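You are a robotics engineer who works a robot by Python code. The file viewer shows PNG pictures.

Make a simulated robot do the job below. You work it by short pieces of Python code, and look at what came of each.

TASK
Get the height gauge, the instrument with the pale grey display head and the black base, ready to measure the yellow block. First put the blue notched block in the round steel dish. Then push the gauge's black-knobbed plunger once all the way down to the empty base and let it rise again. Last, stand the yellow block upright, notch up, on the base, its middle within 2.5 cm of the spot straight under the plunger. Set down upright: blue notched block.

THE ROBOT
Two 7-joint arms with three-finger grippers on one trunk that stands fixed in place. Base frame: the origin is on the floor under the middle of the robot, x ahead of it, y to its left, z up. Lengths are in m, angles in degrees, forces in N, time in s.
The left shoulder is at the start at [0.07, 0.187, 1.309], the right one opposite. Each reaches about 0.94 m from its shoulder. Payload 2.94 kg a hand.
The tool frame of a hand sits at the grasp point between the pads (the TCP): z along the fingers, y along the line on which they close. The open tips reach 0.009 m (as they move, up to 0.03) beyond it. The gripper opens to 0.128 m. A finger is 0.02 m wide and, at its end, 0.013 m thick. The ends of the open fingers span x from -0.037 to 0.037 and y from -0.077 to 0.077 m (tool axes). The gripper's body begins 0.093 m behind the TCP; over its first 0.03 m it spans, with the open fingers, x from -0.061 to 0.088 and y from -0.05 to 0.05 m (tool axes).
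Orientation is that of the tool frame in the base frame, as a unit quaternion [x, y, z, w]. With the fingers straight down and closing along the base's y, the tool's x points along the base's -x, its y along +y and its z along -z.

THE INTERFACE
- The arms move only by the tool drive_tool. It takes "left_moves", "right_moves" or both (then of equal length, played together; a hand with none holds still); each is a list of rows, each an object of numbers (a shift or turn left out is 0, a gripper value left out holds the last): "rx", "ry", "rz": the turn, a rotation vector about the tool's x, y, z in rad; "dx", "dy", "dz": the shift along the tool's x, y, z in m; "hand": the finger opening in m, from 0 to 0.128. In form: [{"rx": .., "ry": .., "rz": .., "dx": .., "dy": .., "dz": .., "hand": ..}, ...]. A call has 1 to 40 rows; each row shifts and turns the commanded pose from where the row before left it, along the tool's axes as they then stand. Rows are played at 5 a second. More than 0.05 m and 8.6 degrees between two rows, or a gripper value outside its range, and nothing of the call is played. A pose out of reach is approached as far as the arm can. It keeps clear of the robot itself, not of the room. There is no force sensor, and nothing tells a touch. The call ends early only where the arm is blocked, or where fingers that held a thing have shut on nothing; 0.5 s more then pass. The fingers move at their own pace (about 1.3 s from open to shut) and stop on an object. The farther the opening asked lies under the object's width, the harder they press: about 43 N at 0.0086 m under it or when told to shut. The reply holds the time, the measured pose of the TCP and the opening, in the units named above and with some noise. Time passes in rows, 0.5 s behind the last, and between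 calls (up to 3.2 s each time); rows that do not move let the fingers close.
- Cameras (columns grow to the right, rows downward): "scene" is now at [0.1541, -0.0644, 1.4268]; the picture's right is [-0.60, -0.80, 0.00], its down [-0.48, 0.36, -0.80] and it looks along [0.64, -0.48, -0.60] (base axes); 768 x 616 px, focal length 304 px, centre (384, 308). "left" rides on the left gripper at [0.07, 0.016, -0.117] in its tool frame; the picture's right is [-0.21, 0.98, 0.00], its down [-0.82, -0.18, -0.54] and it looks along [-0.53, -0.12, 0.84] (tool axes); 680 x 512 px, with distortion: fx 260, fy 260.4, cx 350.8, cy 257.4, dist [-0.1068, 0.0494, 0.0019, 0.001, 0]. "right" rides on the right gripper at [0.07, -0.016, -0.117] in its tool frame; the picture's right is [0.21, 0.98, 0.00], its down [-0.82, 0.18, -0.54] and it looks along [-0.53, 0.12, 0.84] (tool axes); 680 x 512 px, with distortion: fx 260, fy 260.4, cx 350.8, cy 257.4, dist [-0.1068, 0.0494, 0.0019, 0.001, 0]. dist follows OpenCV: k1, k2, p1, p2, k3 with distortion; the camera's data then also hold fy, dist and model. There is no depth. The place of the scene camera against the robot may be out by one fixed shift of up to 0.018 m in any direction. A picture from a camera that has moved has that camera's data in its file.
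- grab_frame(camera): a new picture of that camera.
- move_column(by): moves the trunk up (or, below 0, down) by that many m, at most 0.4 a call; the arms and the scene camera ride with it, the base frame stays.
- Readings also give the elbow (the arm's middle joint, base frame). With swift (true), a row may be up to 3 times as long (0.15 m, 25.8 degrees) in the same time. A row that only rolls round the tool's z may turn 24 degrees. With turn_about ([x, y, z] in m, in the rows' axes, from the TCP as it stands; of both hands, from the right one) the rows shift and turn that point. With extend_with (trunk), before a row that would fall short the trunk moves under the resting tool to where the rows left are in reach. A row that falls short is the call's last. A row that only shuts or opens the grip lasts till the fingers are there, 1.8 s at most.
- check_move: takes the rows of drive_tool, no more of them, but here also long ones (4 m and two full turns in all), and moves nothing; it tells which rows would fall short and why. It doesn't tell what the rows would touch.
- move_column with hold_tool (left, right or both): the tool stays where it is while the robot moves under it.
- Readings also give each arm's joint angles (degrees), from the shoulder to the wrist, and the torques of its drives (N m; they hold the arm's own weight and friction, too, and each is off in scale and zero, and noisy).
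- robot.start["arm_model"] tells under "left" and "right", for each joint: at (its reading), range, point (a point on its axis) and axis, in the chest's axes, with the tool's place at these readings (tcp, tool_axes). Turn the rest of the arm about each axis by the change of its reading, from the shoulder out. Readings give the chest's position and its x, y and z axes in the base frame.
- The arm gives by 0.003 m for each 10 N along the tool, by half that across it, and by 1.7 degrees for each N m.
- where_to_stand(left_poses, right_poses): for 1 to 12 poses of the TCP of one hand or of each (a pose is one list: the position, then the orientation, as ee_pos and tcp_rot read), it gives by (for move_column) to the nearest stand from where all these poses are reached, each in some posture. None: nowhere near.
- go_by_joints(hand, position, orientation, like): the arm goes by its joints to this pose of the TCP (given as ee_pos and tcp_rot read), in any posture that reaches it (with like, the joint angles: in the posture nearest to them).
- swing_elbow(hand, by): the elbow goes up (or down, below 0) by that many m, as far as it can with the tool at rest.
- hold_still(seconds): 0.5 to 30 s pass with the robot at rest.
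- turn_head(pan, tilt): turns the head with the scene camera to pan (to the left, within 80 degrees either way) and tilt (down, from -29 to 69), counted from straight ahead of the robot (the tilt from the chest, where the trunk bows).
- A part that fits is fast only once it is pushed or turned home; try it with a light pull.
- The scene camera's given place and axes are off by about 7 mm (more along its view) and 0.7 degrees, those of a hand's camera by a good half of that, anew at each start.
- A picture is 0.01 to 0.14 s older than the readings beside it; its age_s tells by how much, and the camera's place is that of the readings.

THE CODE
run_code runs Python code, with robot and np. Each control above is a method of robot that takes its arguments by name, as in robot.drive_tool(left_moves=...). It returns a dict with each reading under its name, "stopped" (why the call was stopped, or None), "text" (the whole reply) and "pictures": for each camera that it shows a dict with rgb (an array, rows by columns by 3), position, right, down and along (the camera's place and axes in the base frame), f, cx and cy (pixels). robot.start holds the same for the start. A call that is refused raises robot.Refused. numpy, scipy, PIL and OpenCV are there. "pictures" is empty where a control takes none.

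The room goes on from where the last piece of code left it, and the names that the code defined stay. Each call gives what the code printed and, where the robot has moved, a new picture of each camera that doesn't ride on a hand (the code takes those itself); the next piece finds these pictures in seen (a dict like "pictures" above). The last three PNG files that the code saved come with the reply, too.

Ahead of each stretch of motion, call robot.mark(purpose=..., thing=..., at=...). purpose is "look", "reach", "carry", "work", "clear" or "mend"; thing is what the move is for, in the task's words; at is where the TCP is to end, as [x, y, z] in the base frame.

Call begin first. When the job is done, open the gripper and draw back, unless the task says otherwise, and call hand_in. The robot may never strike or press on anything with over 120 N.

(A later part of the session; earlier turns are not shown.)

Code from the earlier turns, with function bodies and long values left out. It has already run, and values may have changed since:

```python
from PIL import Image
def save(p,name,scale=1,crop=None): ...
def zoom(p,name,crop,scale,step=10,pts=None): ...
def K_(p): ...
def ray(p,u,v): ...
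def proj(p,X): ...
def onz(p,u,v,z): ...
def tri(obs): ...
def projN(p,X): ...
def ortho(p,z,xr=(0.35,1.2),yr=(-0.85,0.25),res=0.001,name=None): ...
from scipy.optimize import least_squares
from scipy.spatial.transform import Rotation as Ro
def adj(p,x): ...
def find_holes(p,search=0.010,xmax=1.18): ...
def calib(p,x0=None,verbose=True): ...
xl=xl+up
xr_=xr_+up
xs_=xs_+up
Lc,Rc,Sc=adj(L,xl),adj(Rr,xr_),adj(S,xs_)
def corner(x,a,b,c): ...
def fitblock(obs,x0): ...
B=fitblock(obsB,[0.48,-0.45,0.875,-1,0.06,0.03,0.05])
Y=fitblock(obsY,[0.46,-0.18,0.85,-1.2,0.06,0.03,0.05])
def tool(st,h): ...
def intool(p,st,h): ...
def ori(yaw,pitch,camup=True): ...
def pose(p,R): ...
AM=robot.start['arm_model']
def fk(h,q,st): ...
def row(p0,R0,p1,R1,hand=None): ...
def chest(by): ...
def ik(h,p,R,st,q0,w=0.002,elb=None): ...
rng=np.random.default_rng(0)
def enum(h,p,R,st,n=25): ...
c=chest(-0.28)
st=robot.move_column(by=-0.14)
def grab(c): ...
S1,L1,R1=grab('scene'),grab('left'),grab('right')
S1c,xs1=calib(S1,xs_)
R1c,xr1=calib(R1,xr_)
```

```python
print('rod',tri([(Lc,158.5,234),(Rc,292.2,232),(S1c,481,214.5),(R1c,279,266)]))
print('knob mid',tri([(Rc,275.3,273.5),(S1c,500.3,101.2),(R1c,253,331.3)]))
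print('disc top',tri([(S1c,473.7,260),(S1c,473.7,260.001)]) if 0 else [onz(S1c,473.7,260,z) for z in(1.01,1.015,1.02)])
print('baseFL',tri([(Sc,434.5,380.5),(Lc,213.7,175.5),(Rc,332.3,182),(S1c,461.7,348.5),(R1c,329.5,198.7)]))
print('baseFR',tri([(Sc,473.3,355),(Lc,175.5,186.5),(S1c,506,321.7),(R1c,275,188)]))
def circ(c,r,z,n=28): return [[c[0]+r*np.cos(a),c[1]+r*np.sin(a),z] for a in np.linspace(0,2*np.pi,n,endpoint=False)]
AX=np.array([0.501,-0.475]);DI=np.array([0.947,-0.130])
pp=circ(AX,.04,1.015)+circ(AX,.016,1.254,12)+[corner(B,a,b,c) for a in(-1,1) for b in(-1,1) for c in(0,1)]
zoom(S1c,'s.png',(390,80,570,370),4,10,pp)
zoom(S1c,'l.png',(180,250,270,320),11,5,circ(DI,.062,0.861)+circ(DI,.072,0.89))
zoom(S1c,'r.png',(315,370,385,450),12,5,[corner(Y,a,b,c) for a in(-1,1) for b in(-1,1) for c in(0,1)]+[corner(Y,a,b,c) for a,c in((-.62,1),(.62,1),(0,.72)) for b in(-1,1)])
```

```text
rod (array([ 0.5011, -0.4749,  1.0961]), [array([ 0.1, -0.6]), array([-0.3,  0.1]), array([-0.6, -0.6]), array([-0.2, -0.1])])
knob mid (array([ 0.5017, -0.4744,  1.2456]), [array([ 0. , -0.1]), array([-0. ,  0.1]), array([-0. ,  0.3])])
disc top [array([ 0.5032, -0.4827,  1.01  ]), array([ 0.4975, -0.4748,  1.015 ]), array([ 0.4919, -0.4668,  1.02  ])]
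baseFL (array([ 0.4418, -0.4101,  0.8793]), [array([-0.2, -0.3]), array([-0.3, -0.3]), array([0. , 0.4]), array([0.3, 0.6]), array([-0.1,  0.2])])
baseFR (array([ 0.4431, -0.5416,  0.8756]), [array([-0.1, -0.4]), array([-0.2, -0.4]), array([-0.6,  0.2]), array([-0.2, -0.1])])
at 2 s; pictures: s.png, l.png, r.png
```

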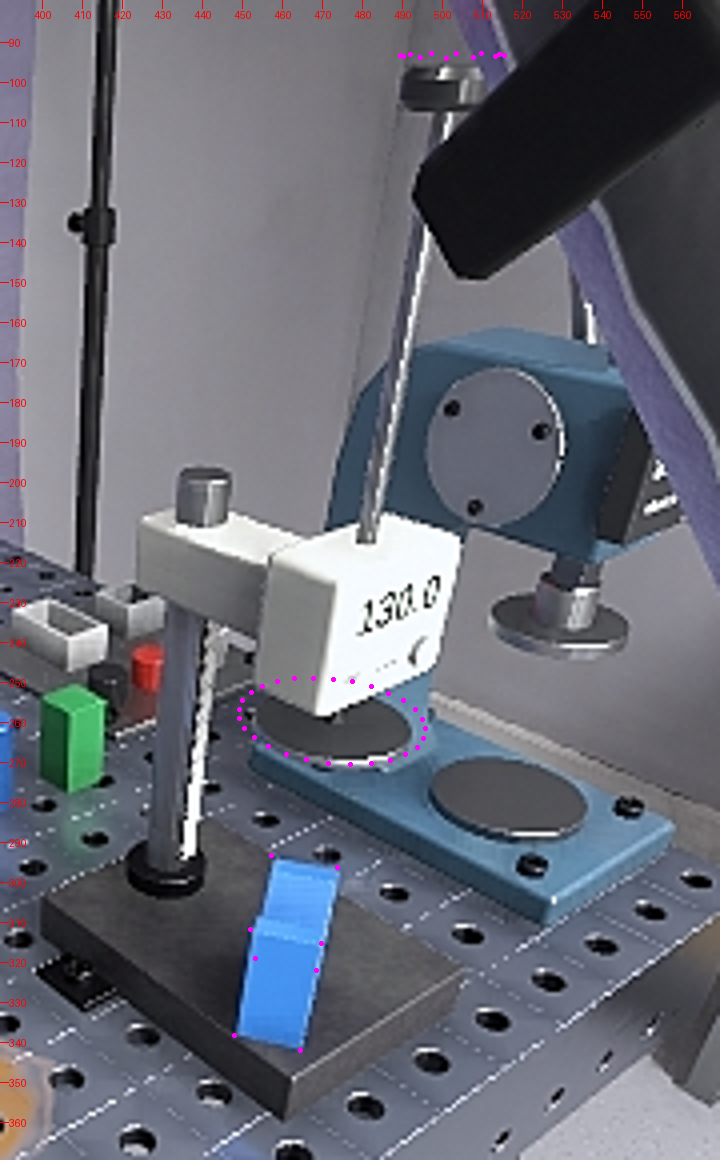

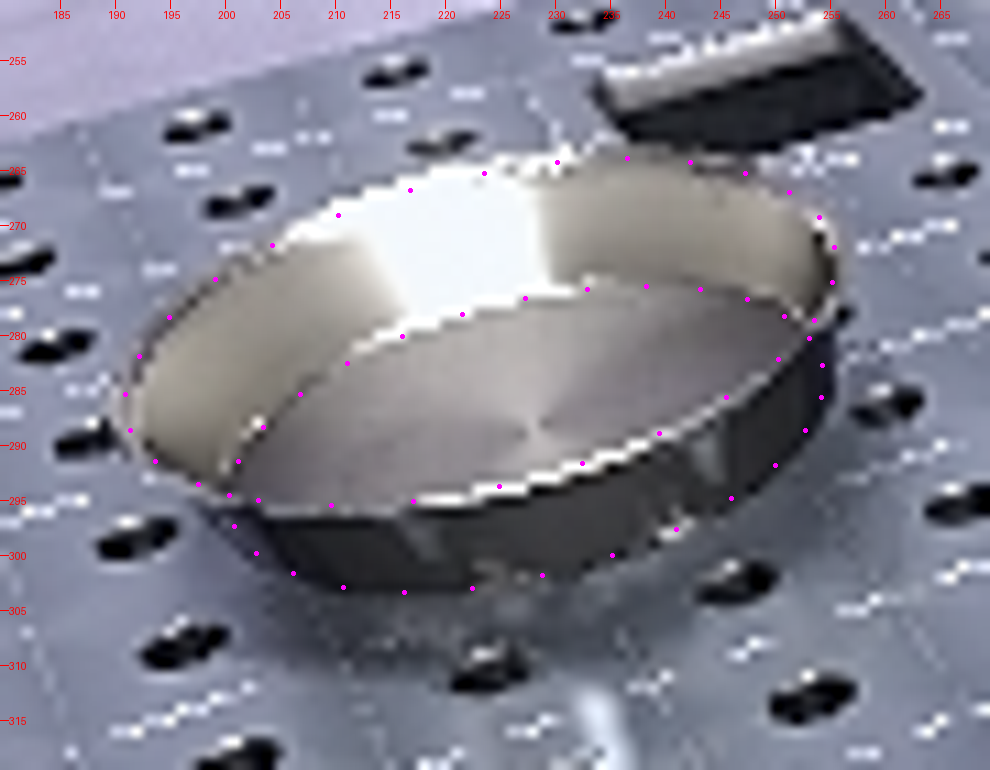

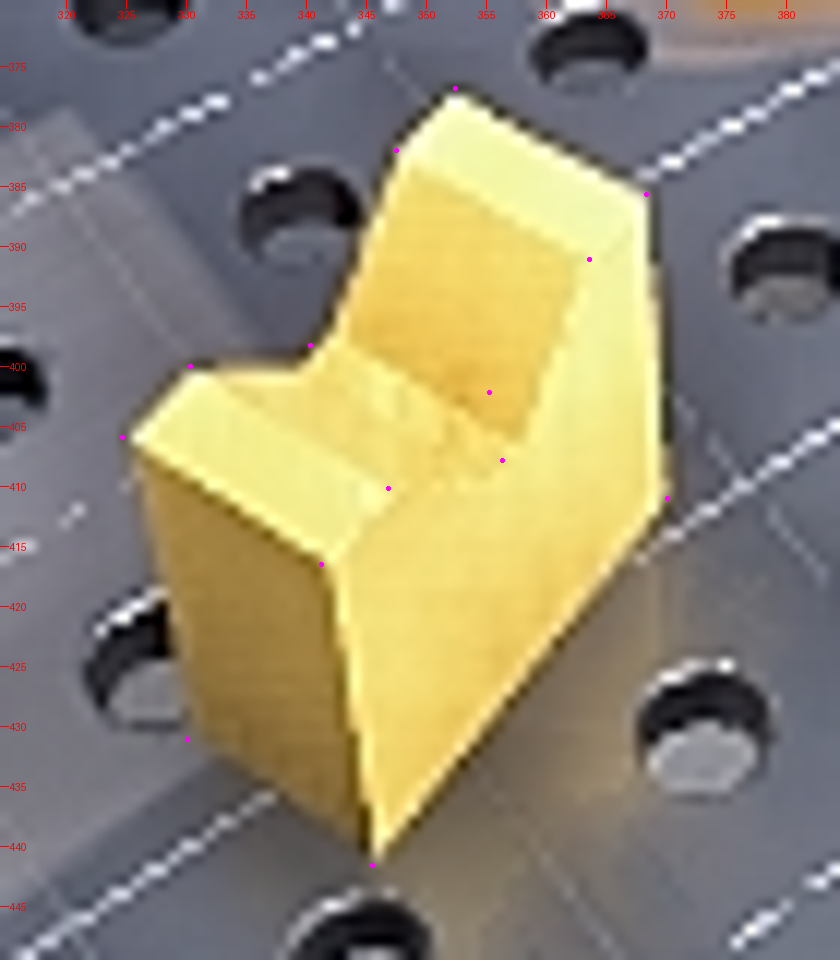

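```python
from scipy.interpolate import BSpline
from scipy.spatial.transform import Slerp
def curve(ctrl,Rs,vmax=0.035,wmax=6.0,acc=0.012,v0=0.008,v1=0.006,ts=None):
    """B-spline through control polygon; orientations slerped over arclength fractions ts; returns list of (p,R)"""
    ctrl=np.array(ctrl,float);n=len(ctrl);k=min(3,n-1)
    kn=np.r_[[0]*k,np.linspace(0,1,n-k+1),[1]*k]
    u=np.linspace(0,1,801);P=BSpline(kn,ctrl,k)(u)
    s=np.r_[0,np.cumsum(np.linalg.norm(np.diff(P,axis=0),axis=1))];Lg=s[-1]
    P=np.stack([np.interp(u*Lg,s,P[:,i]) for i in range(3)],1);s=u*Lg
    ts=np.linspace(0,1,len(Rs)) if ts is None else np.array(ts)
    sl=Slerp(ts,Ro.from_matrix(np.array(Rs)));Q=sl(u)
    da=np.degrees((Q[:-1].inv()*Q[1:]).magnitude());sm=(s[1:]+s[:-1])/2
    v=np.minimum(vmax,np.minimum(np.sqrt(v0**2+2*acc*sm),np.sqrt(v1**2+2*acc*(Lg-sm))))
    dt=np.maximum(np.diff(s)/v,da/wmax);T=np.r_[0,np.cumsum(dt)];N=int(np.ceil(T[-1]))
    uu=np.interp(np.linspace(0,T[-1],N+1),T,u)
    return [(np.array([np.interp(x,u,P[:,i]) for i in range(3)]),sl([x])[0].as_matrix()) for x in uu]
def rows(path,hand=None):
    n=len(path)-1
    hs=[hand]*n if hand is None or np.isscalar(hand) else hand
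    return [row(*path[i],*path[i+1],hs[i]) for i in range(n)]
def sim(h,path,st,every=3):
    q=np.array(st[h+'_joint angles'],float)
    for i,(p,R) in enumerate(path):
        q,e=ik(h,p,R,st,q)
        if i%every==0 or i==len(path)-1: print(i,np.round(p,3),np.round(q),round(e,2),np.round(fk(h,q,st)[2][3],2))
PIT=32
RB=ori(-56.4,PIT,False);eB=np.array([np.cos(B[3]),np.sin(B[3]),0])
gB=np.array([B[0],B[1],0.88+0.052])-0.007*eB
preB=gB-0.10*eB+[0,0,0.025]
p,R=tool(st,'left')
path=curve([p,[0.43,0.03,1.17],[0.41,-0.12,1.05],preB-0.06*eB+[0,0,0.03],preB],[R,R,RB,RB],ts=[0,0.1,0.93,1])
print(len(path),robot.check_move(left_moves=rows(path))['text']);sim('left',path,st)
RD=ori(-21,PIT,False);gD=np.array([0.942,-0.128,0.912])
print('dish now',ik('left',gD,RD,st,np.array([128,27,-88,42,-112,34,-139.])))
print(robot.check_move(left_moves=rows(path)+[row(preB,RB,[0.6,-0.25,1.0],RD),row(np.array([0.6,-0.25,1.0]),RD,gD+[0,0,.06],RD),row(gD+[0,0,.06],RD,gD,RD)])['text'])
p,R=tool(st,'right')
pr=curve([p,[0.48,-0.46,1.35],[0.501,-0.469,1.30]],[R,R])
print(robot.check_move(right_moves=rows(pr)+[dict(dz=0.155)])['text']);sim('right',pr+[(np.array([0.501,-0.469,1.145]),R)],st)
```

```text
21 left hand would fall short: row 10, 11, 12, 13, 14, 15, 16, 17, 18 (row 10: the arm would meet the robot's body; short by 0.027 m and 4.0 degrees; another posture of the arm reaches the last pose; with extend_with the robot looks for a place from which the rows are in reach)
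0 [ 0.412 -0.001  1.358] [ 166.   55.  -76.   87.  -44.  114. -100.] 0.0 [0.34 0.29 1.44]
3 [0.418 0.006 1.288] [161.  60. -77. 100. -47. 105. -98.] 0.0 [0.35 0.32 1.41]
6 [ 0.422 -0.007  1.19 ] [ 153.   66.  -76.  121.  -61.   87. -100.] 0.0 [0.36 0.36 1.38]
9 [ 0.418 -0.064  1.108] [147.  61. -78. 134. -82.  73. -93.] 0.0 [0.39 0.33 1.35]
12 [ 0.407 -0.148  1.054] [ 143.   47.  -83.  137. -109.   68.  -82.] 0.0 [0.44 0.25 1.32]
15 [ 0.4   -0.239  1.012] [ 137.   32.  -88.  133. -134.   69.  -78.] 0.0 [0.46 0.17 1.27]
18 [ 0.409 -0.328  0.972] [ 132.   20.  -95.  121. -155.   64.  -80.] 0.0 [0.46 0.11 1.22]
20 [ 0.422 -0.355  0.957] [ 131.   17.  -95.  114. -155.   61.  -82.] 0.0 [0.46 0.09 1.21]
dish now (array([ 115.1406,   15.4256,  -88.6271,   25.1013, -110.6282,   22.9439,
       -145.6339]), np.float64(0.0018074259338785239))
left hand would fall short: row 10, 11, 12, 13, 14, 15, 16, 17, 18, 19, 20, 21, 22, 23 (row 10: the arm would meet the robot's body; short by 0.027 m and 4.0 degrees; another posture of the arm reaches the last pose; with extend_with the robot looks for a place from which the rows are in reach)
every row is in reach
0 [ 0.289 -0.392  1.358] [169.  15.  69. 100.  34. 112.  78.] 0.0 [ 0.34 -0.09  1.45]
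3 [ 0.356 -0.416  1.354] [165.  18.  74.  91.  42. 114.  86.] 0.0 [ 0.36 -0.12  1.43]
6 [ 0.45  -0.45   1.336] [162.  24.  82.  77.  52. 114.  99.] 0.0 [ 0.38 -0.16  1.42]
9 [ 0.501 -0.469  1.3  ] [157.  27.  86.  72.  58. 112. 104.] 0.0 [ 0.4  -0.18  1.4 ]
10 [ 0.501 -0.469  1.145] [146.  19.  94.  94.  66.  98.  96.] 0.0 [ 0.44 -0.14  1.32]
at 2 s; pictures: scene
```

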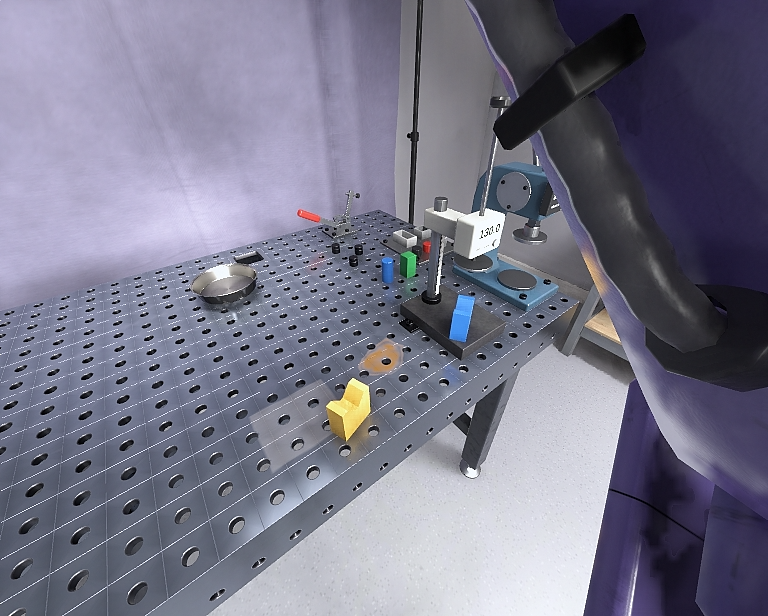

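```python
p,R=tool(st,'left')
preB=gB-0.085*eB+[0,0,0.02]
tail=[row(preB,RB,gB,RB),row(gB,RB,preB,RB),row(preB,RB,[0.6,-0.25,1.0],RD),row(np.array([0.6,-0.25,1.0]),RD,gD+[0,0,.06],RD),row(gD+[0,0,.06],RD,gD,RD)]
for c1,c2,c3 in [([0.45,0.02,1.17],[0.48,-0.12,1.03],[0.42,-0.30,0.975]),([0.48,0.0,1.17],[0.52,-0.14,1.03],[0.43,-0.30,0.975]),([0.5,0.0,1.17],[0.55,-0.16,1.02],[0.44,-0.31,0.97])]:
    path=curve([p,c1,c2,c3,preB],[R,R,RB,RB],ts=[0,0.08,0.9,1])
    print(len(path),robot.check_move(left_moves=rows(path)+tail)['text'])
    sim('left',path,st)
```

```text
21 left hand would fall short: row 15, 16, 17, 18, 19, 20, 21, 22, 23, 24, 25 (row 15: the arm would meet the robot's body; short by 0.024 m and 4.0 degrees; another posture of the arm reaches the last pose; with extend_with the robot looks for a place from which the rows are in reach)
0 [ 0.412 -0.001  1.358] [ 166.   55.  -76.   87.  -44.  114. -100.] 0.0 [0.34 0.29 1.44]
3 [0.426 0.002 1.287] [ 161.   60.  -76.  100.  -48.  104. -100.] 0.0 [0.35 0.32 1.41]
6 [ 0.446 -0.013  1.187] [ 152.   65.  -76.  119.  -64.   86. -103.] 0.0 [0.37 0.35 1.37]
9 [ 0.458 -0.065  1.101] [144.  61. -79. 130. -86.  71. -99.] 0.0 [0.4  0.34 1.33]
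12 [ 0.455 -0.148  1.041] [ 137.   49.  -84.  133. -114.   65.  -90.] 0.0 [0.44 0.28 1.29]
15 [ 0.44  -0.24   0.997] [ 131.   35.  -88.  129. -140.   65.  -86.] 0.0 [0.47 0.2  1.24]
18 [ 0.428 -0.335  0.963] [ 126.   21.  -92.  118. -155.   63.  -87.] 0.0 [0.47 0.12 1.19]
20 [ 0.43  -0.368  0.952] [ 126.   16.  -92.  111. -155.   61.  -88.] 0.0 [0.46 0.09 1.18]
21 left hand would fall short: row 14, 15, 16, 17, 18, 19, 20, 21, 22, 23, 24, 25 (row 14: the arm would meet the robot's body; short by 0.034 m and 5.0 degrees; another posture of the arm reaches the last pose; with extend_with the robot looks for a place from which the rows are in reach)
0 [ 0.412 -0.001  1.358] [ 166.   55.  -76.   87.  -44.  114. -100.] 0.0 [0.34 0.29 1.44]
3 [ 0.436 -0.004  1.29 ] [ 160.   58.  -77.   98.  -49.  105. -101.] 0.0 [0.36 0.31 1.41]
6 [ 0.468 -0.025  1.195] [ 151.   62.  -77.  114.  -65.   87. -106.] 0.0 [0.38 0.34 1.37]
9 [ 0.489 -0.076  1.108] [ 143.   60.  -80.  124.  -86.   71. -104.] 0.0 [0.41 0.33 1.33]
12 [ 0.486 -0.156  1.044] [ 136.   49.  -84.  128. -112.   63.  -96.] 0.0 [0.45 0.28 1.29]
15 [ 0.459 -0.244  0.999] [ 129.   36.  -87.  127. -139.   63.  -89.] 0.0 [0.47 0.2  1.23]
18 [ 0.433 -0.335  0.963] [ 125.   21.  -91.  117. -155.   62.  -89.] 0.0 [0.47 0.12 1.18]
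20 [ 0.43  -0.368  0.952] [ 125.   16.  -91.  111. -155.   62.  -89.] 0.0 [0.46 0.09 1.17]
21 left hand would fall short: row 14, 15, 16, 17, 18, 19, 20, 21, 22, 23, 24, 25 (row 14: the arm would meet the robot's body; short by 0.035 m and 5.0 degrees; another posture of the arm reaches the last pose; with extend_with the robot looks for a place from which the rows are in reach)
0 [ 0.412 -0.001  1.358] [ 166.   55.  -76.   87.  -44.  114. -100.] 0.0 [0.34 0.29 1.44]
3 [ 0.443 -0.005  1.291] [ 160.   58.  -77.   97.  -50.  105. -102.] 0.0 [0.36 0.31 1.41]
6 [ 0.483 -0.027  1.197] [ 151.   62.  -77.  111.  -65.   87. -108.] 0.0 [0.38 0.34 1.37]
9 [ 0.51  -0.078  1.111] [ 142.   59.  -80.  121.  -86.   71. -107.] 0.0 [0.41 0.33 1.33]
12 [ 0.51  -0.158  1.044] [ 135.   49.  -84.  124. -111.   62. -100.] 0.0 [0.45 0.28 1.28]
15 [ 0.479 -0.246  0.997] [ 128.   36.  -87.  124. -138.   61.  -93.] 0.0 [0.47 0.21 1.22]
18 [ 0.439 -0.335  0.963] [ 124.   22.  -90.  117. -155.   62.  -91.] 0.0 [0.47 0.13 1.17]
20 [ 0.43  -0.368  0.952] [ 124.   16.  -90.  111. -155.   62.  -91.] 0.0 [0.47 0.09 1.16]
at 2 s; pictures: scene
```

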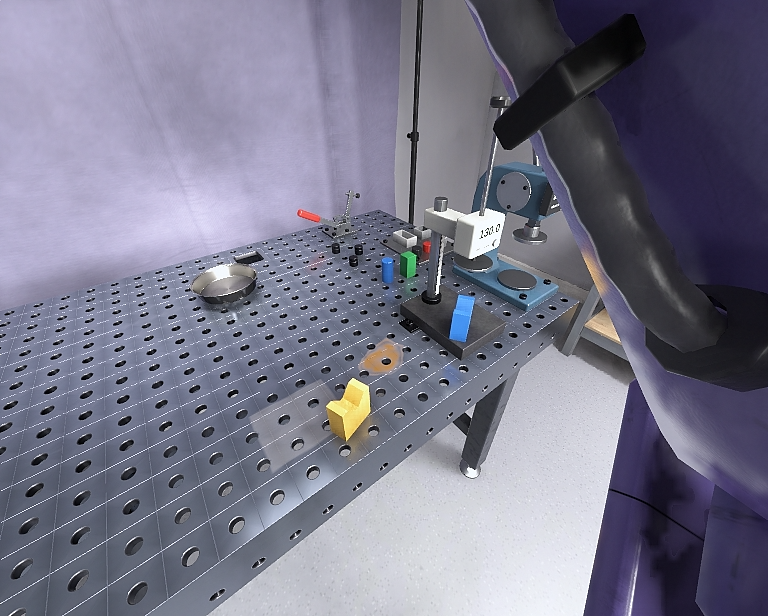

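```python
import re
def short(t):
    m=re.search(r'\(row (\d+): ([^;]*); short by ([^;]*)',t);return m.groups() if m else t
for c1,c2,c3 in [([0.45,0.02,1.17],[0.48,-0.12,1.03],[0.42,-0.30,0.975]),([0.45,0.03,1.10],[0.48,-0.05,1.0],[0.42,-0.30,0.975]),([0.55,0.0,1.2],[0.62,-0.16,1.02],[0.48,-0.33,0.97]),([0.55,0.0,1.25],[0.62,-0.2,1.1],[0.5,-0.36,0.99])]:
  for ts in([0,0.01,0.4,1],[0,0.05,0.6,1],[0,0.3,0.99,1],[0,0.6,0.99,1]):
    path=curve([p,c1,c2,c3,preB],[R,R,RB,RB],ts=ts)
    s=short(robot.check_move(left_moves=rows(path)+tail)['text'])
    i=int(s[0]) if isinstance(s,tuple) else 0
    i=min(i,len(path)-1)
    print(c2,ts,len(path),s,np.round(path[i][0],2),'wrist',np.round(path[i][0]-0.238*path[i][1][:,2],2))
print('pre');enum('left',preB,RB,st,40)
```

```text
[0.48, -0.12, 1.03] [0, 0.01, 0.4, 1] 27 ('13', 'joint 1, 4 at its end (1 is at the shoulder)', '0.017 m and 6.0 degrees') [ 0.45 -0.03  1.14] wrist [0.34 0.12 1.28]
[0.48, -0.12, 1.03] [0, 0.05, 0.6, 1] 24 ('13', "the arm would meet the robot's body", '0.017 m and 4.0 degrees') [ 0.46 -0.1   1.07] wrist [0.35 0.04 1.22]
[0.48, -0.12, 1.03] [0, 0.3, 0.99, 1] 22 ('16', "the arm would meet the robot's body", '0.025 m and 5.0 degrees') [ 0.44 -0.25  0.99] wrist [ 0.33 -0.13  1.17]
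[0.48, -0.12, 1.03] [0, 0.6, 0.99, 1] 27 ('17', "the arm would meet the robot's body", '0.02 m and 6.0 degrees') [ 0.44 -0.22  1.  ] wrist [ 0.37 -0.17  1.22]
[0.48, -0.05, 1.0] [0, 0.01, 0.4, 1] 28 ('12', 'joint 1, 4 at its end (1 is at the shoulder)', '0.02 m and 6.0 degrees') [0.45 0.   1.13] wrist [0.33 0.14 1.29]
[0.48, -0.05, 1.0] [0, 0.05, 0.6, 1] 25 ('11', 'joint 1, 4 at its end (1 is at the shoulder)', '0.013 m and 3.0 degrees') [ 0.46 -0.02  1.08] wrist [0.35 0.1  1.26]
[0.48, -0.05, 1.0] [0, 0.3, 0.99, 1] 23 ('17', "the arm would meet the robot's body", '0.031 m and 5.0 degrees') [ 0.44 -0.24  0.98] wrist [ 0.33 -0.12  1.16]
[0.48, -0.05, 1.0] [0, 0.6, 0.99, 1] 28 ('18', "the arm would meet the robot's body", '0.009 m and 3.0 degrees') [ 0.44 -0.21  0.99] wrist [ 0.37 -0.15  1.21]
[0.62, -0.16, 1.02] [0, 0.01, 0.4, 1] 28 ('14', "the arm would meet the robot's body", '0.019 m and 6.0 degrees') [ 0.56 -0.06  1.15] wrist [0.45 0.1  1.27]
[0.62, -0.16, 1.02] [0, 0.05, 0.6, 1] 25 ('13', "the arm would meet the robot's body", '0.008 m and 2.0 degrees') [ 0.57 -0.12  1.09] wrist [0.46 0.02 1.24]
[0.62, -0.16, 1.02] [0, 0.3, 0.99, 1] 23 ('16', "the arm would meet the robot's body", '0.019 m and 3.0 degrees') [ 0.53 -0.25  1.  ] wrist [ 0.43 -0.14  1.19]
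[0.62, -0.16, 1.02] [0, 0.6, 0.99, 1] 28 ('13', "the arm would meet the robot's body", '0.032 m and 1.0 degrees') [ 0.57 -0.17  1.05] wrist [ 0.56 -0.16  1.29]
[0.62, -0.2, 1.1] [0, 0.01, 0.4, 1] 28 ('16', "the arm would meet the robot's body", '0.031 m and 0.0 degrees') [ 0.57 -0.15  1.14] wrist [0.46 0.02 1.27]
[0.62, -0.2, 1.1] [0, 0.05, 0.6, 1] 25 ('14', "the arm would meet the robot's body", '0.009 m and 2.0 degrees') [ 0.57 -0.18  1.12] wrist [ 0.46 -0.03  1.26]
[0.62, -0.2, 1.1] [0, 0.3, 0.99, 1] 23 ('15', "the arm would meet the robot's body", '0.014 m and 2.0 degrees') [ 0.55 -0.26  1.06] wrist [ 0.45 -0.17  1.25]
[0.62, -0.2, 1.1] [0, 0.6, 0.99, 1] 28 ('11', "the arm would meet the robot's body", '0.011 m and 0.0 degrees') [ 0.57 -0.16  1.13] wrist [ 0.57 -0.16  1.37]
pre
   [ 77.  -1. -54. 110.   9. -80.  33.] elbow [0.34 0.08 0.89]
   [ 96.  10. -68. 111.  18. -74.  58.] elbow [0.43 0.11 0.99]
   [116.  16. -84. 111.  24. -66.  81.] elbow [0.46 0.1  1.11]
   [ 152.   10. -112.  111.   22.  -49.  125.] elbow [0.41 0.03 1.31]
   [ 166.    2. -123.  110.   16.  -43.  150.] elbow [ 0.34 -0.03  1.37]
   [  93.    9.  -66.  111. -163.   75. -126.] elbow [0.42 0.11 0.98]
   [ 113.   15.  -81.  111. -157.   67. -103.] elbow [0.46 0.11 1.09]
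at 2 s; pictures: scene
```

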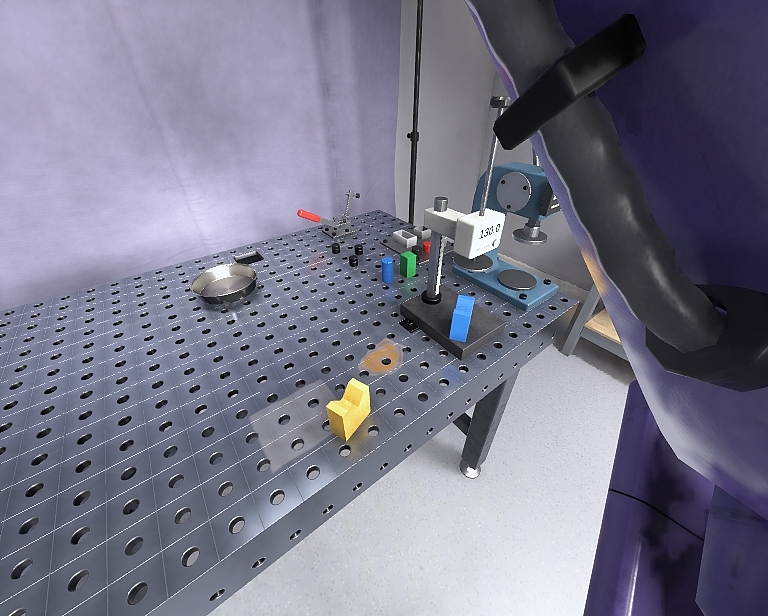

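```python
RY=ori(-70.8,PIT,False);eY=np.array([np.cos(Y[3]),np.sin(Y[3]),0]);gY=np.array([Y[0],Y[1],0.902])-0.007*eY
for n,pp_,RR in [('preB',preB,RB),('gB',gB,RB),('dish',gD,RD),('Yabove',gY+[0,0,.07]-0.03*eY,RY),('gY',gY,RY),('place45',np.array([0.492,-0.466,0.932]),ori(-45,PIT,False)),('preplace45',np.array([0.42,-0.39,0.945]),ori(-45,PIT,False))]:
    for ez in(1.05,1.15,1.25):
        q,e=ik('left',pp_,RR,st,np.array([120,25,-85,100,-140,50,-110.]),w=1e-4,elb=np.array([0.47,0.18,ez]));print(n,np.round(q),round(e,2),np.round(fk('left',q,st)[2][3],2))
mid=np.array([0.43,-0.21,1.03]);Rm=ori(-56.4,38,False)
qm,e=ik('left',mid,Rm,st,np.array([120,25,-85,100,-140,50,-110.]),w=1e-4,elb=np.array([0.47,0.22,1.12]));print(qm,e)
q0=np.array(st['left_joint angles'])
for t in np.linspace(0,1,11):
    a,b,P=fk('left',q0+(qm-q0)*t,st);print(np.round(a,3),np.round(b[:,2],2),'elbow',np.round(P[3],2),'wrist',np.round(P[5],2))
```

```text
preB [ 106.   14.  -76.  111. -159.   70. -111.] 0.0 [0.45 0.11 1.05]
preB [ 119.   16.  -86.  111. -156.   64.  -96.] 0.0 [0.47 0.1  1.13]
preB [ 132.   16.  -97.  111. -155.   58.  -81.] 0.01 [0.46 0.08 1.21]
gB [ 108.    6.  -76.   91. -157.   59. -115.] 0.01 [0.44 0.06 1.05]
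gB [ 120.    8.  -87.   91. -153.   54. -101.] 0.01 [0.45 0.05 1.12]
gB [ 131.    7.  -97.   91. -152.   48.  -86.] 0.01 [0.44 0.03 1.19]
dish [ 109.   13.  -57.   25. -135.   29. -155.] 0.01 [0.46 0.1  1.08]
dish [ 117.   15.  -99.   25. -102.   21. -144.] 0.01 [0.46 0.1  1.11]
dish [ 123.   13. -126.   25.  -74.   14. -144.] 0.02 [0.46 0.09 1.13]
Yabove [  87.   53.  -58.  137. -135.   52. -143.] 0.01 [0.4  0.37 1.04]
Yabove [ 124.   59.  -99.  138. -160.   33. -102.] 0.01 [0.43 0.35 1.22]
Yabove [ 127.   59. -102.  138. -163.   32.  -97.] 0.01 [0.43 0.35 1.23]
gY [ 103.   52.  -88.  130. -159.   37. -117.] 0.01 [0.44 0.34 1.1 ]
gY [ 108.   52.  -92.  130. -163.   36. -111.] 0.01 [0.45 0.33 1.12]
gY [ 108.   52.  -93.  130. -163.   36. -110.] 0.03 [0.45 0.33 1.12]
place45 [ 110.   -3.  -76.   81. -161.   67. -108.] 0.01 [0.41 0.01 1.06]
place45 [ 120.   -1.  -86.   81. -154.   62.  -96.] 0.01 [0.42 0.   1.12]
place45 [ 131.   -1.  -95.   81. -148.   57.  -85.] 0.01 [ 0.42 -0.01  1.17]
preplace45 [ 108.    5.  -78.  105. -163.   82. -100.] 0.01 [0.43 0.05 1.05]
preplace45 [ 120.    6.  -86.  105. -157.   78.  -88.] 0.01 [0.44 0.04 1.12]
preplace45 [ 132.    6.  -94.  105. -151.   72.  -76.] 0.01 [0.44 0.02 1.19]
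[ 108.9532   37.016   -64.1779  135.3622 -136.9464   77.3881 -114.1377] 0.0015201458086833242
[ 0.413 -0.002  1.359] [ 0. -0. -1.] elbow [0.35 0.29 1.43] wrist [ 0.41 -0.    1.6 ]
[ 0.449 -0.017  1.308] [ 0.09  0.04 -1.  ] elbow [0.37 0.28 1.41] wrist [ 0.43 -0.03  1.54]
[ 0.479 -0.032  1.258] [ 0.17  0.06 -0.98] elbow [0.39 0.27 1.39] wrist [ 0.44 -0.05  1.49]
[ 0.502 -0.048  1.211] [ 0.26  0.05 -0.96] elbow [0.41 0.27 1.36] wrist [ 0.44 -0.06  1.44]
[ 0.517 -0.067  1.166] [ 0.34  0.02 -0.94] elbow [0.43 0.26 1.33] wrist [ 0.44 -0.07  1.39]
[ 0.524 -0.088  1.126] [ 0.4  -0.04 -0.91] elbow [0.45 0.26 1.3 ] wrist [ 0.43 -0.08  1.34]
[ 0.522 -0.112  1.091] [ 0.46 -0.13 -0.88] elbow [0.46 0.25 1.26] wrist [ 0.41 -0.08  1.3 ]
[ 0.511 -0.138  1.062] [ 0.49 -0.25 -0.84] elbow [0.47 0.25 1.23] wrist [ 0.4  -0.08  1.26]
[ 0.491 -0.164  1.042] [ 0.49 -0.38 -0.78] elbow [0.47 0.25 1.19] wrist [ 0.37 -0.07  1.23]
[ 0.464 -0.189  1.031] [ 0.47 -0.52 -0.71] elbow [0.47 0.25 1.15] wrist [ 0.35 -0.07  1.2 ]
[ 0.43 -0.21  1.03] [ 0.44 -0.66 -0.62] elbow [0.47 0.24 1.12] wrist [ 0.33 -0.05  1.18]
at 2 s; pictures: none, as the robot has not moved
```

```python
def segd(a,b,c):
    t=np.clip((c-a)@(b-a)/((b-a)@(b-a)),0,1);return np.linalg.norm(a+t*(b-a)-c)
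re_=np.array(st['right_elbow'])
for mid,Rm,ez in [([0.46,-0.10,1.04],ori(-50,42,False),1.08),([0.48,-0.08,1.04],ori(-45,42,False),1.05),([0.47,-0.14,1.02],ori(-56,34,False),1.05),([0.47,-0.10,1.03],ori(-56,34,False),1.05)]:
    qm,e=ik('left',np.array(mid),Rm,st,np.array([120,25,-85,100,-140,50,-110.]),w=1e-4,elb=np.array([0.45,0.32,ez]));print(mid,np.round(qm),round(e,2))
    o=[]
    for t in np.linspace(0,1,11):
        a,b,P=fk('left',q0+(qm-q0)*t,st);o.append(min(segd(P[5],a,re_),segd(P[3],P[5],re_)))
        if round(t*10)%2==0:print('   ',np.round(a,2),np.round(P[5],2),np.round(P[3],2))
    print(np.round(o,3))
```

```text
[0.46, -0.1, 1.04] [  96.   48.  -46.  142. -127.   86. -124.] 0.0
    [ 0.41 -0.    1.36] [ 0.41 -0.    1.6 ] [0.35 0.29 1.43]
    [ 0.47 -0.02  1.26] [ 0.44 -0.03  1.5 ] [0.4  0.29 1.38]
    [ 0.5  -0.03  1.17] [ 0.44 -0.03  1.4 ] [0.43 0.29 1.31]
    [ 0.51 -0.06  1.1 ] [ 0.42 -0.02  1.32] [0.45 0.3  1.23]
    [ 0.49 -0.08  1.05] [0.39 0.   1.25] [0.45 0.32 1.15]
    [ 0.46 -0.1   1.04] [0.35 0.04 1.2 ] [0.44 0.34 1.07]
[0.122 0.13  0.131 0.127 0.133 0.149 0.172 0.198 0.225 0.252 0.279]
[0.48, -0.08, 1.04] [  91.   46.  -40.  142. -129.   91. -126.] 0.0
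    [ 0.41 -0.    1.36] [ 0.41 -0.    1.6 ] [0.35 0.29 1.43]
    [ 0.47 -0.01  1.26] [ 0.44 -0.03  1.49] [0.4  0.29 1.37]
    [ 0.5  -0.03  1.17] [ 0.44 -0.03  1.4 ] [0.44 0.29 1.3 ]
    [ 0.51 -0.05  1.1 ] [ 0.43 -0.02  1.32] [0.46 0.3  1.21]
    [ 0.5  -0.07  1.05] [0.4  0.01 1.25] [0.45 0.32 1.13]
    [ 0.48 -0.08  1.04] [0.35 0.05 1.2 ] [0.43 0.34 1.04]
[0.122 0.13  0.132 0.129 0.136 0.154 0.177 0.203 0.229 0.257 0.284]
[0.47, -0.14, 1.02] [  92.   47.  -52.  140. -139.   72. -128.] 0.0
    [ 0.41 -0.    1.36] [ 0.41 -0.    1.6 ] [0.35 0.29 1.43]
    [ 0.49 -0.02  1.25] [ 0.45 -0.03  1.49] [0.4  0.29 1.37]
    [ 0.53 -0.05  1.15] [ 0.46 -0.03  1.38] [0.44 0.29 1.3 ]
    [ 0.54 -0.08  1.07] [ 0.44 -0.03  1.28] [0.46 0.3  1.21]
    [ 0.51 -0.12  1.03] [ 0.41 -0.01  1.21] [0.45 0.32 1.13]
    [ 0.47 -0.14  1.02] [0.36 0.02 1.15] [0.43 0.34 1.05]
[0.122 0.134 0.14  0.141 0.155 0.179 0.207 0.235 0.264 0.291 0.317]
[0.47, -0.1, 1.03] [  84.   50.  -42.  143. -133.   74. -136.] 0.02
    [ 0.41 -0.    1.36] [ 0.41 -0.    1.6 ] [0.35 0.29 1.43]
    [ 0.48 -0.02  1.25] [ 0.45 -0.02  1.49] [0.4  0.29 1.36]
    [ 0.51 -0.04  1.15] [ 0.46 -0.02  1.38] [0.44 0.3  1.28]
    [ 0.52 -0.07  1.08] [ 0.44 -0.    1.29] [0.45 0.32 1.19]
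    [ 0.5  -0.09  1.03] [0.41 0.03 1.22] [0.44 0.34 1.11]
    [ 0.47 -0.1   1.03] [0.36 0.06 1.16] [0.4  0.37 1.02]
[0.122 0.135 0.142 0.145 0.16  0.184 0.211 0.24  0.269 0.297 0.325]
at 2 s; pictures: none, as the robot has not moved
```

```python
mid=np.array([0.47,-0.155,1.02]);Rm=ori(-56.4,33,False)
qm,e=ik('left',mid,Rm,st,np.array([92,47,-52,140,-139,72,-128.]),w=1e-4,elb=np.array([0.45,0.32,1.06]));print(qm)
robot.mark(purpose='reach',thing='blue notched block',at=[float(v) for v in gB])
st=robot.go_by_joints(hand='left',position=pose(mid,Rm)[:3],orientation=pose(mid,Rm)[3:],like=[float(v) for v in qm]);print(st['text'])
L2=grab('left');Image.fromarray(L2['rgb'][::-1,::-1]).resize((1020,768)).save('l.png')
R2=grab('right');save(R2,'r.png',1.5)
```

```text
[  94.9545   46.6903  -56.174   138.5695 -140.709    70.1865 -125.4525]
Traceback (most recent call last):
  File "code21", line 5, in <module>
    st=robot.go_by_joints(hand='left',position=pose(mid,Rm)[:3],orientation=pose(mid,Rm)[3:],like=[float(v) for v in qm]);print(st['text'])
Refused: it found no way there; nothing moved
at 2 s; pictures: scene
```

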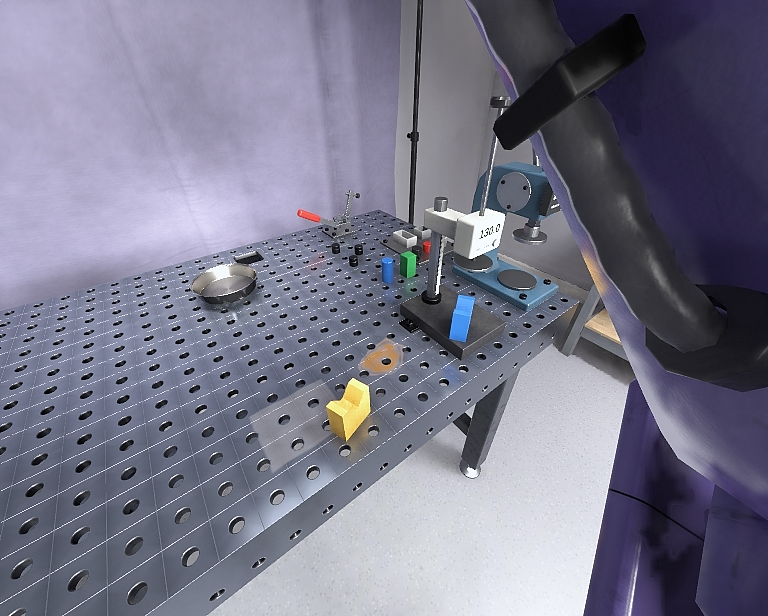

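```python
p,R=tool(st,'left')
R_a=Slerp([0,1],Ro.from_matrix([R,Rm]))([0.3])[0].as_matrix()
path=curve([p,[0.46,0.0,1.26],[0.50,-0.04,1.13]],[R,R_a])
c=robot.check_move(left_moves=rows(path))['text'];print(c)
if c.startswith('every'):
    st=robot.drive_tool(left_moves=rows(path,0.085));print(st['text'])
    q0=np.array(st['left_joint angles']);re_=np.array(st['right_elbow'])
    for t in np.linspace(0,1,6):
        a,b,P=fk('left',q0+(qm-q0)*t,st);print(np.round(a,2),np.round(P[5],2),np.round(P[3],2),min(segd(P[5],a,re_),segd(P[3],P[5],re_)))
```

```text
every row is in reach
clock: 4.4
left_ee_pos: [0.4978, -0.0389, 1.13]
left_tcp_rot: [0.134, 0.979, -0.075, 0.135]
left_grip_width: 0.0847
left_joint angles: [162.8, 61.1, -102.0, 116.8, -65.4, 65.8, -112.4]
left_joint torques: [19.98, 1.86, 8.55, -4.65, -0.42, -0.31, -0.02]
left_elbow: [0.3484, 0.3257, 1.4031]
right_ee_pos: [0.29, -0.3921, 1.3583]
right_tcp_rot: [0.0, 1.0, -0.002, -0.001]
right_grip_width: 0.1281
right_joint angles: [169.4, 14.8, 69.7, 99.1, 34.3, 111.9, 78.1]
right_joint torques: [13.93, -1.74, -5.47, -8.85, 0.08, 0.05, -0.09]
right_elbow: [0.3338, -0.0934, 1.4453]
left joints allow a turn about the tool's z of: [20.0, -280.0]
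trunk travel left (down, up): [-0.361, 0.186]
chest position: [0.0622, -0.001, 1.1543]
chest axes: [[0.8535, 0.0, -0.521], [0.0, 1.0, -0.0001], [0.521, 0.0, 0.8535]]
head pan, tilt: [-36.7, 37.1]
[ 0.5  -0.04  1.13] [0.44 0.   1.36] [0.35 0.33 1.41] 0.1674829062005109
[ 0.5  -0.06  1.07] [ 0.43 -0.01  1.3 ] [0.4  0.32 1.35] 0.19558696156387637
[ 0.49 -0.09  1.03] [ 0.42 -0.02  1.24] [0.43 0.31 1.29] 0.22938273308911553
[ 0.48 -0.12  1.  ] [ 0.4  -0.02  1.2 ] [0.45 0.31 1.21] 0.26132658643397805
[ 0.47 -0.15  1.  ] [ 0.38 -0.01  1.17] [0.45 0.32 1.14] 0.2898762665495545
[ 0.47 -0.16  1.02] [0.36 0.01 1.15] [0.44 0.33 1.06] 0.31649640713278154
at 4 s; pictures: scene
```

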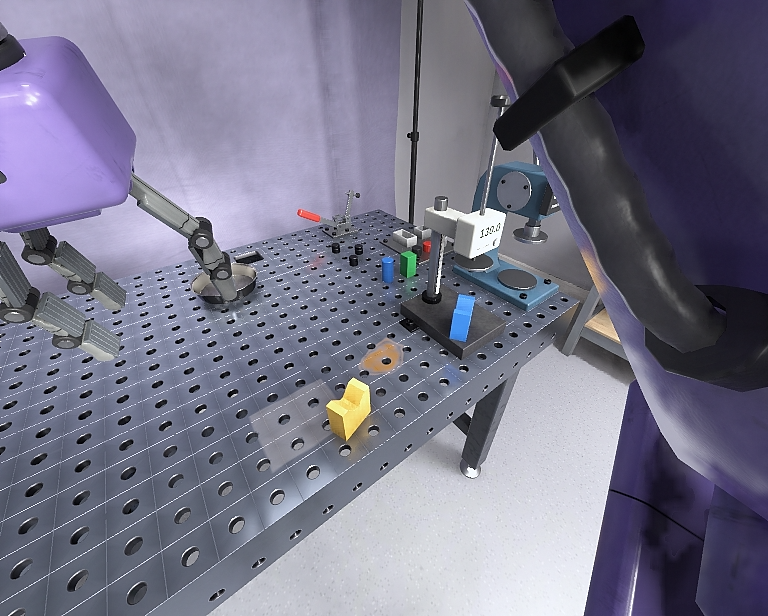

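```python
mid=np.array([0.455,-0.21,1.015]);Rm=ori(-56.4,33,False)
qm,e=ik('left',mid,Rm,st,np.array([92,47,-52,140,-139,72,-128.]),w=1e-4,elb=np.array([0.46,0.27,1.10]));print(qm)
for t in np.linspace(0,1,6):
    a,b,P=fk('left',q0+(qm-q0)*t,st);print(np.round(a,3),np.round(P[5],2),np.round(P[3],2))
st=robot.go_by_joints(hand='left',position=pose(mid,Rm)[:3],orientation=pose(mid,Rm)[3:],like=[float(v) for v in qm]);print(st['text'])
L2=grab('left');Image.fromarray(L2['rgb'][::-1,::-1]).resize((1020,768)).save('l.png')
R2=grab('right');save(R2,'r.png',1.5)
```

```text
[ 105.8726   40.2972  -67.2298  134.293  -145.0993   69.9598 -114.5929]
[ 0.497 -0.04   1.131] [0.44 0.   1.36] [0.35 0.33 1.41]
[ 0.506 -0.063  1.075] [ 0.43 -0.02  1.3 ] [0.4  0.31 1.36]
[ 0.504 -0.097  1.031] [ 0.41 -0.04  1.24] [0.43 0.29 1.31]
[ 0.491 -0.139  1.004] [ 0.39 -0.05  1.2 ] [0.45 0.28 1.24]
[ 0.472 -0.18   0.998] [ 0.37 -0.05  1.17] [0.47 0.27 1.17]
[ 0.455 -0.21   1.015] [ 0.34 -0.04  1.14] [0.46 0.27 1.1 ]
Traceback (most recent call last):
  File "code23", line 6, in <module>
    st=robot.go_by_joints(hand='left',position=pose(mid,Rm)[:3],orientation=pose(mid,Rm)[3:],like=[float(v) for v in qm]);print(st['text'])
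Refused: it found no way there; nothing moved
at 4 s; pictures: scene
```

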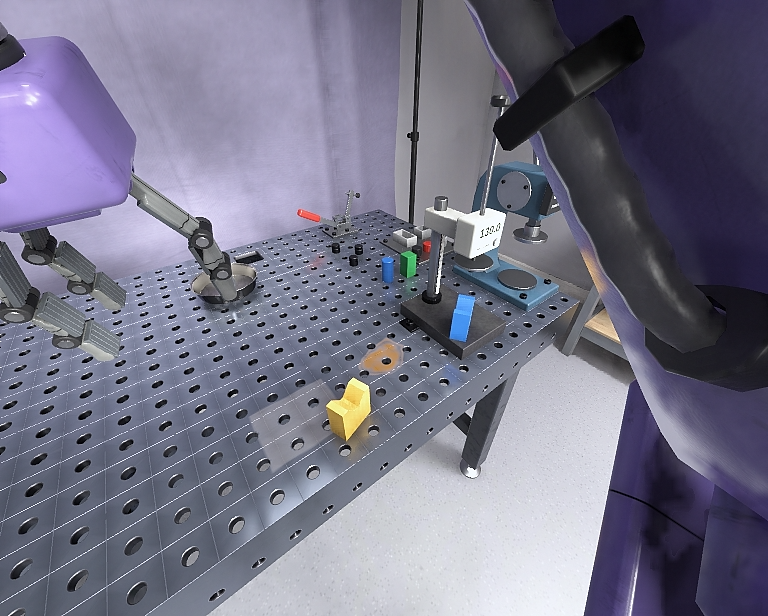

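```python
p,R=tool(st,'left')
for m,RR in [(mid,Rm),([0.47,-0.155,1.02],Rm),([0.5,-0.2,1.02],Rm),([0.47,-0.27,1.0],Rm),([0.45,-0.30,0.98],RB),(preB,RB),(gB,RB),(gY,RY),(gD,RD)]:
    print(np.round(m,3),robot.check_move(left_moves=[row(p,R,m,RR)])['text'],robot.where_to_stand(left_poses=[pose(m,RR)])['text'])
```

```text
[ 0.455 -0.21   1.015] left hand would fall short: row 1 (row 1: the arm would meet the robot's body; short by 0.069 m and 18.0 degrees; another posture of the arm reaches the last pose; with extend_with the robot looks for a place from which the rows are in reach) by: 0.0
[ 0.47  -0.155  1.02 ] left hand would fall short: row 1 (row 1: the arm would meet the robot's body; short by 0.066 m and 23.0 degrees; another posture of the arm reaches the last pose; with extend_with the robot looks for a place from which the rows are in reach) by: 0.0
[ 0.5  -0.2   1.02] left hand would fall short: row 1 (row 1: the arm would meet the robot's body; short by 0.064 m and 18.0 degrees; another posture of the arm reaches the last pose; with extend_with the robot looks for a place from which the rows are in reach) by: 0.0
[ 0.47 -0.27  1.  ] left hand would fall short: row 1 (row 1: the arm would meet the robot's body; short by 0.085 m and 18.0 degrees; another posture of the arm reaches the last pose; with extend_with the robot looks for a place from which the rows are in reach) by: 0.0
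[ 0.45 -0.3   0.98] left hand would fall short: row 1 (row 1: the arm would meet the robot's body; short by 0.096 m and 18.0 degrees; another posture of the arm reaches the last pose; with extend_with the robot looks for a place from which the rows are in reach) by: 0.0
[ 0.43  -0.368  0.952] left hand would fall short: row 1 (row 1: the arm would meet the robot's body; short by 0.131 m and 19.0 degrees; another posture of the arm reaches the last pose; with extend_with the robot looks for a place from which the rows are in reach) by: 0.0
[ 0.477 -0.439  0.932] left hand would fall short: row 1 (row 1: the arm would meet the robot's body; short by 0.197 m and 25.0 degrees; another posture of the arm reaches the last pose; with extend_with the robot looks for a place from which the rows are in reach) by: 0.0
[ 0.458 -0.176  0.902] left hand would fall short: row 1 (row 1: the arm would meet the robot's body; short by 0.154 m and 38.0 degrees; another posture of the arm reaches the last pose; with extend_with the robot looks for a place from which the rows are in reach) by: 0.0
[ 0.942 -0.128  0.912] left hand would fall short: row 1 (row 1: the arm would meet the robot's body; short by 0.23 m and 19.0 degrees; another posture of the arm reaches the last pose; with extend_with the robot looks for a place from which the rows are in reach) by: -0.2
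at 4 s; pictures: scene
```

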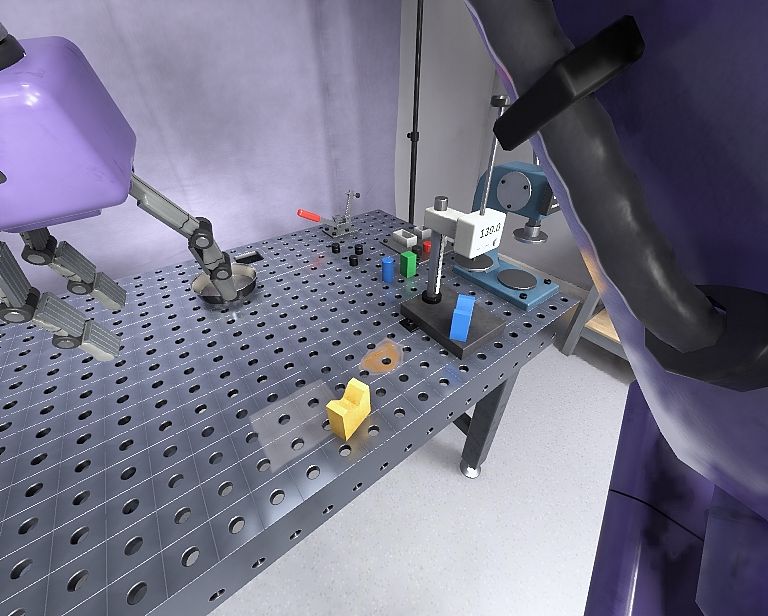

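```python
st=robot.swing_elbow(hand='left',by=-0.24);print(st['text'])
p,R=tool(st,'left')
for c1,c2 in [([0.5,-0.12,1.03],[0.42,-0.30,0.975]),([0.52,-0.14,1.02],[0.44,-0.31,0.97])]:
    path=curve([p,c1,c2,preB],[R,RB,RB],ts=[0,0.88,1])
    print(len(path),robot.check_move(left_moves=rows(path)+tail)['text'])
```

```text
clock: 4.9
left_ee_pos: [0.4981, -0.039, 1.13]
left_tcp_rot: [0.134, 0.979, -0.075, 0.135]
left_grip_width: 0.0847
left_joint angles: [162.8, 61.1, -102.0, 116.7, -65.4, 65.8, -112.4]
left_joint torques: [20.37, 2.03, 8.38, -4.35, -0.35, -0.31, -0.05]
left_elbow: [0.3484, 0.3257, 1.4031]
left hand out of reach, approached as far as the arm can: row 1
right_ee_pos: [0.2902, -0.3922, 1.3581]
right_tcp_rot: [0.0, 1.0, -0.002, -0.001]
right_grip_width: 0.1281
right_joint angles: [169.4, 14.8, 69.7, 99.1, 34.3, 111.9, 78.1]
right_joint torques: [13.77, -1.93, -5.34, -8.7, 0.06, 0.09, -0.1]
right_elbow: [0.3338, -0.0934, 1.4453]
trunk travel left (down, up): [-0.361, 0.186]
chest position: [0.0623, -0.0011, 1.1543]
chest axes: [[0.8534, 0.0, -0.5212], [0.0, 1.0, 0.0], [0.5212, 0.0, 0.8534]]
head pan, tilt: [-36.7, 37.1]
14 left hand would fall short: row 9, 10, 11, 12, 13, 14, 15, 16, 17, 18 (row 9: the arm would meet the robot's body; short by 0.036 m and 6.0 degrees; another posture of the arm reaches the last pose; with extend_with the robot looks for a place from which the rows are in reach)
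14 left hand would fall short: row 8, 9, 10, 11, 12, 13, 14, 15, 16, 17, 18 (row 8: the arm would meet the robot's body; short by 0.036 m and 6.0 degrees; another posture of the arm reaches the last pose; with extend_with the robot looks for a place from which the rows are in reach)
at 5 s; pictures: scene
```

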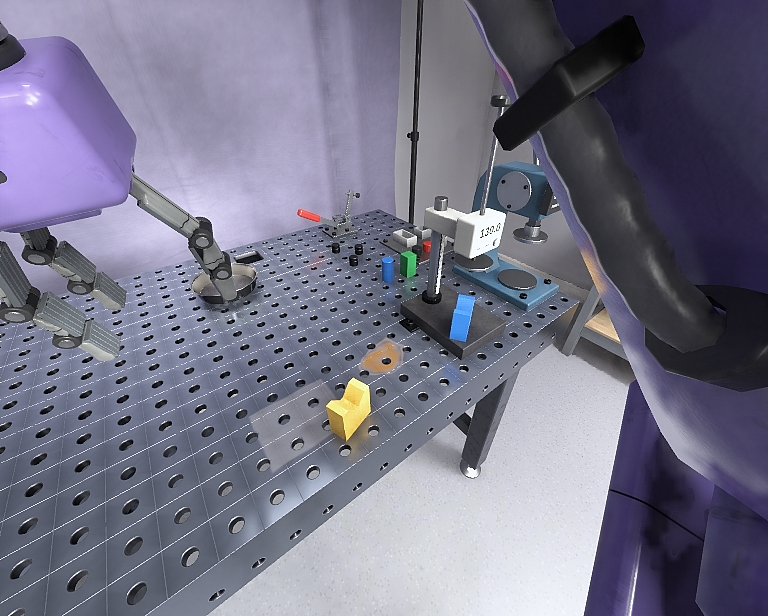

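```python
p,R=tool(st,'left')
def sh(t):
    m=re.search(r'\(row (\d+): (.*?); short by ([^;)]*)',t);return m.groups() if m else t
for d in ([0.2,0,0],[-0.2,0,0],[0,0.2,0],[0,-0.2,0],[0,0,0.2],[0,0,-0.2],[0,0.2,-0.1],[0.2,0.2,0],[0,-0.3,-0.15]):
    print('shift',d,sh(robot.check_move(left_moves=[row(p,R,p+d,R)])['text']))
for ax in range(3):
    for s in(1,-1):
        v=np.zeros(3);v[ax]=s*np.radians(60)
        print('turn world',ax,s,sh(robot.check_move(left_moves=[row(p,R,p,Ro.from_rotvec(v).as_matrix()@R)])['text']))
for s in(1,-1): print('roll',s,sh(robot.check_move(left_moves=[dict(rz=s*1.0)])['text']))
L2=grab('left');Image.fromarray(L2['rgb'][::-1,::-1]).resize((1020,768)).save('l.png')
R2=grab('right');save(R2,'r.png',1.5)
```

```text
shift [0.2, 0, 0] ('1', "the arm would meet the robot's body", '0.012 m and 0.0 degrees')
shift [-0.2, 0, 0] ('1', "the arm would meet the robot's body", '0.083 m and 0.0 degrees')
shift [0, 0.2, 0] every row is in reach
shift [0, -0.2, 0] ('1', 'the arm would meet the other arm', '0.066 m and 0.0 degrees')
shift [0, 0, 0.2] every row is in reach
shift [0, 0, -0.2] every row is in reach
shift [0, 0.2, -0.1] every row is in reach
shift [0.2, 0.2, 0] every row is in reach
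shift [0, -0.3, -0.15] ('1', "the arm would meet the robot's body", '0.127 m and 0.0 degrees')
turn world 0 1 ('1', "the arm would meet the robot's body", '0.0 m and 7.0 degrees')
turn world 0 -1 ('1', "the arm would meet the robot's body", '0.0 m and 12.0 degrees')
turn world 1 1 ('1', "the arm would meet the robot's body", '0.0 m and 5.0 degrees')
turn world 1 -1 ('1', "the arm would meet the robot's body", '0.0 m and 30.0 degrees')
turn world 2 1 every row is in reach
turn world 2 -1 ('1', "the arm would meet the robot's body", '0.0 m and 14.0 degrees')
roll 1 every row is in reach
roll -1 every row is in reach
at 5 s; pictures: scene, l.png, r.png
```

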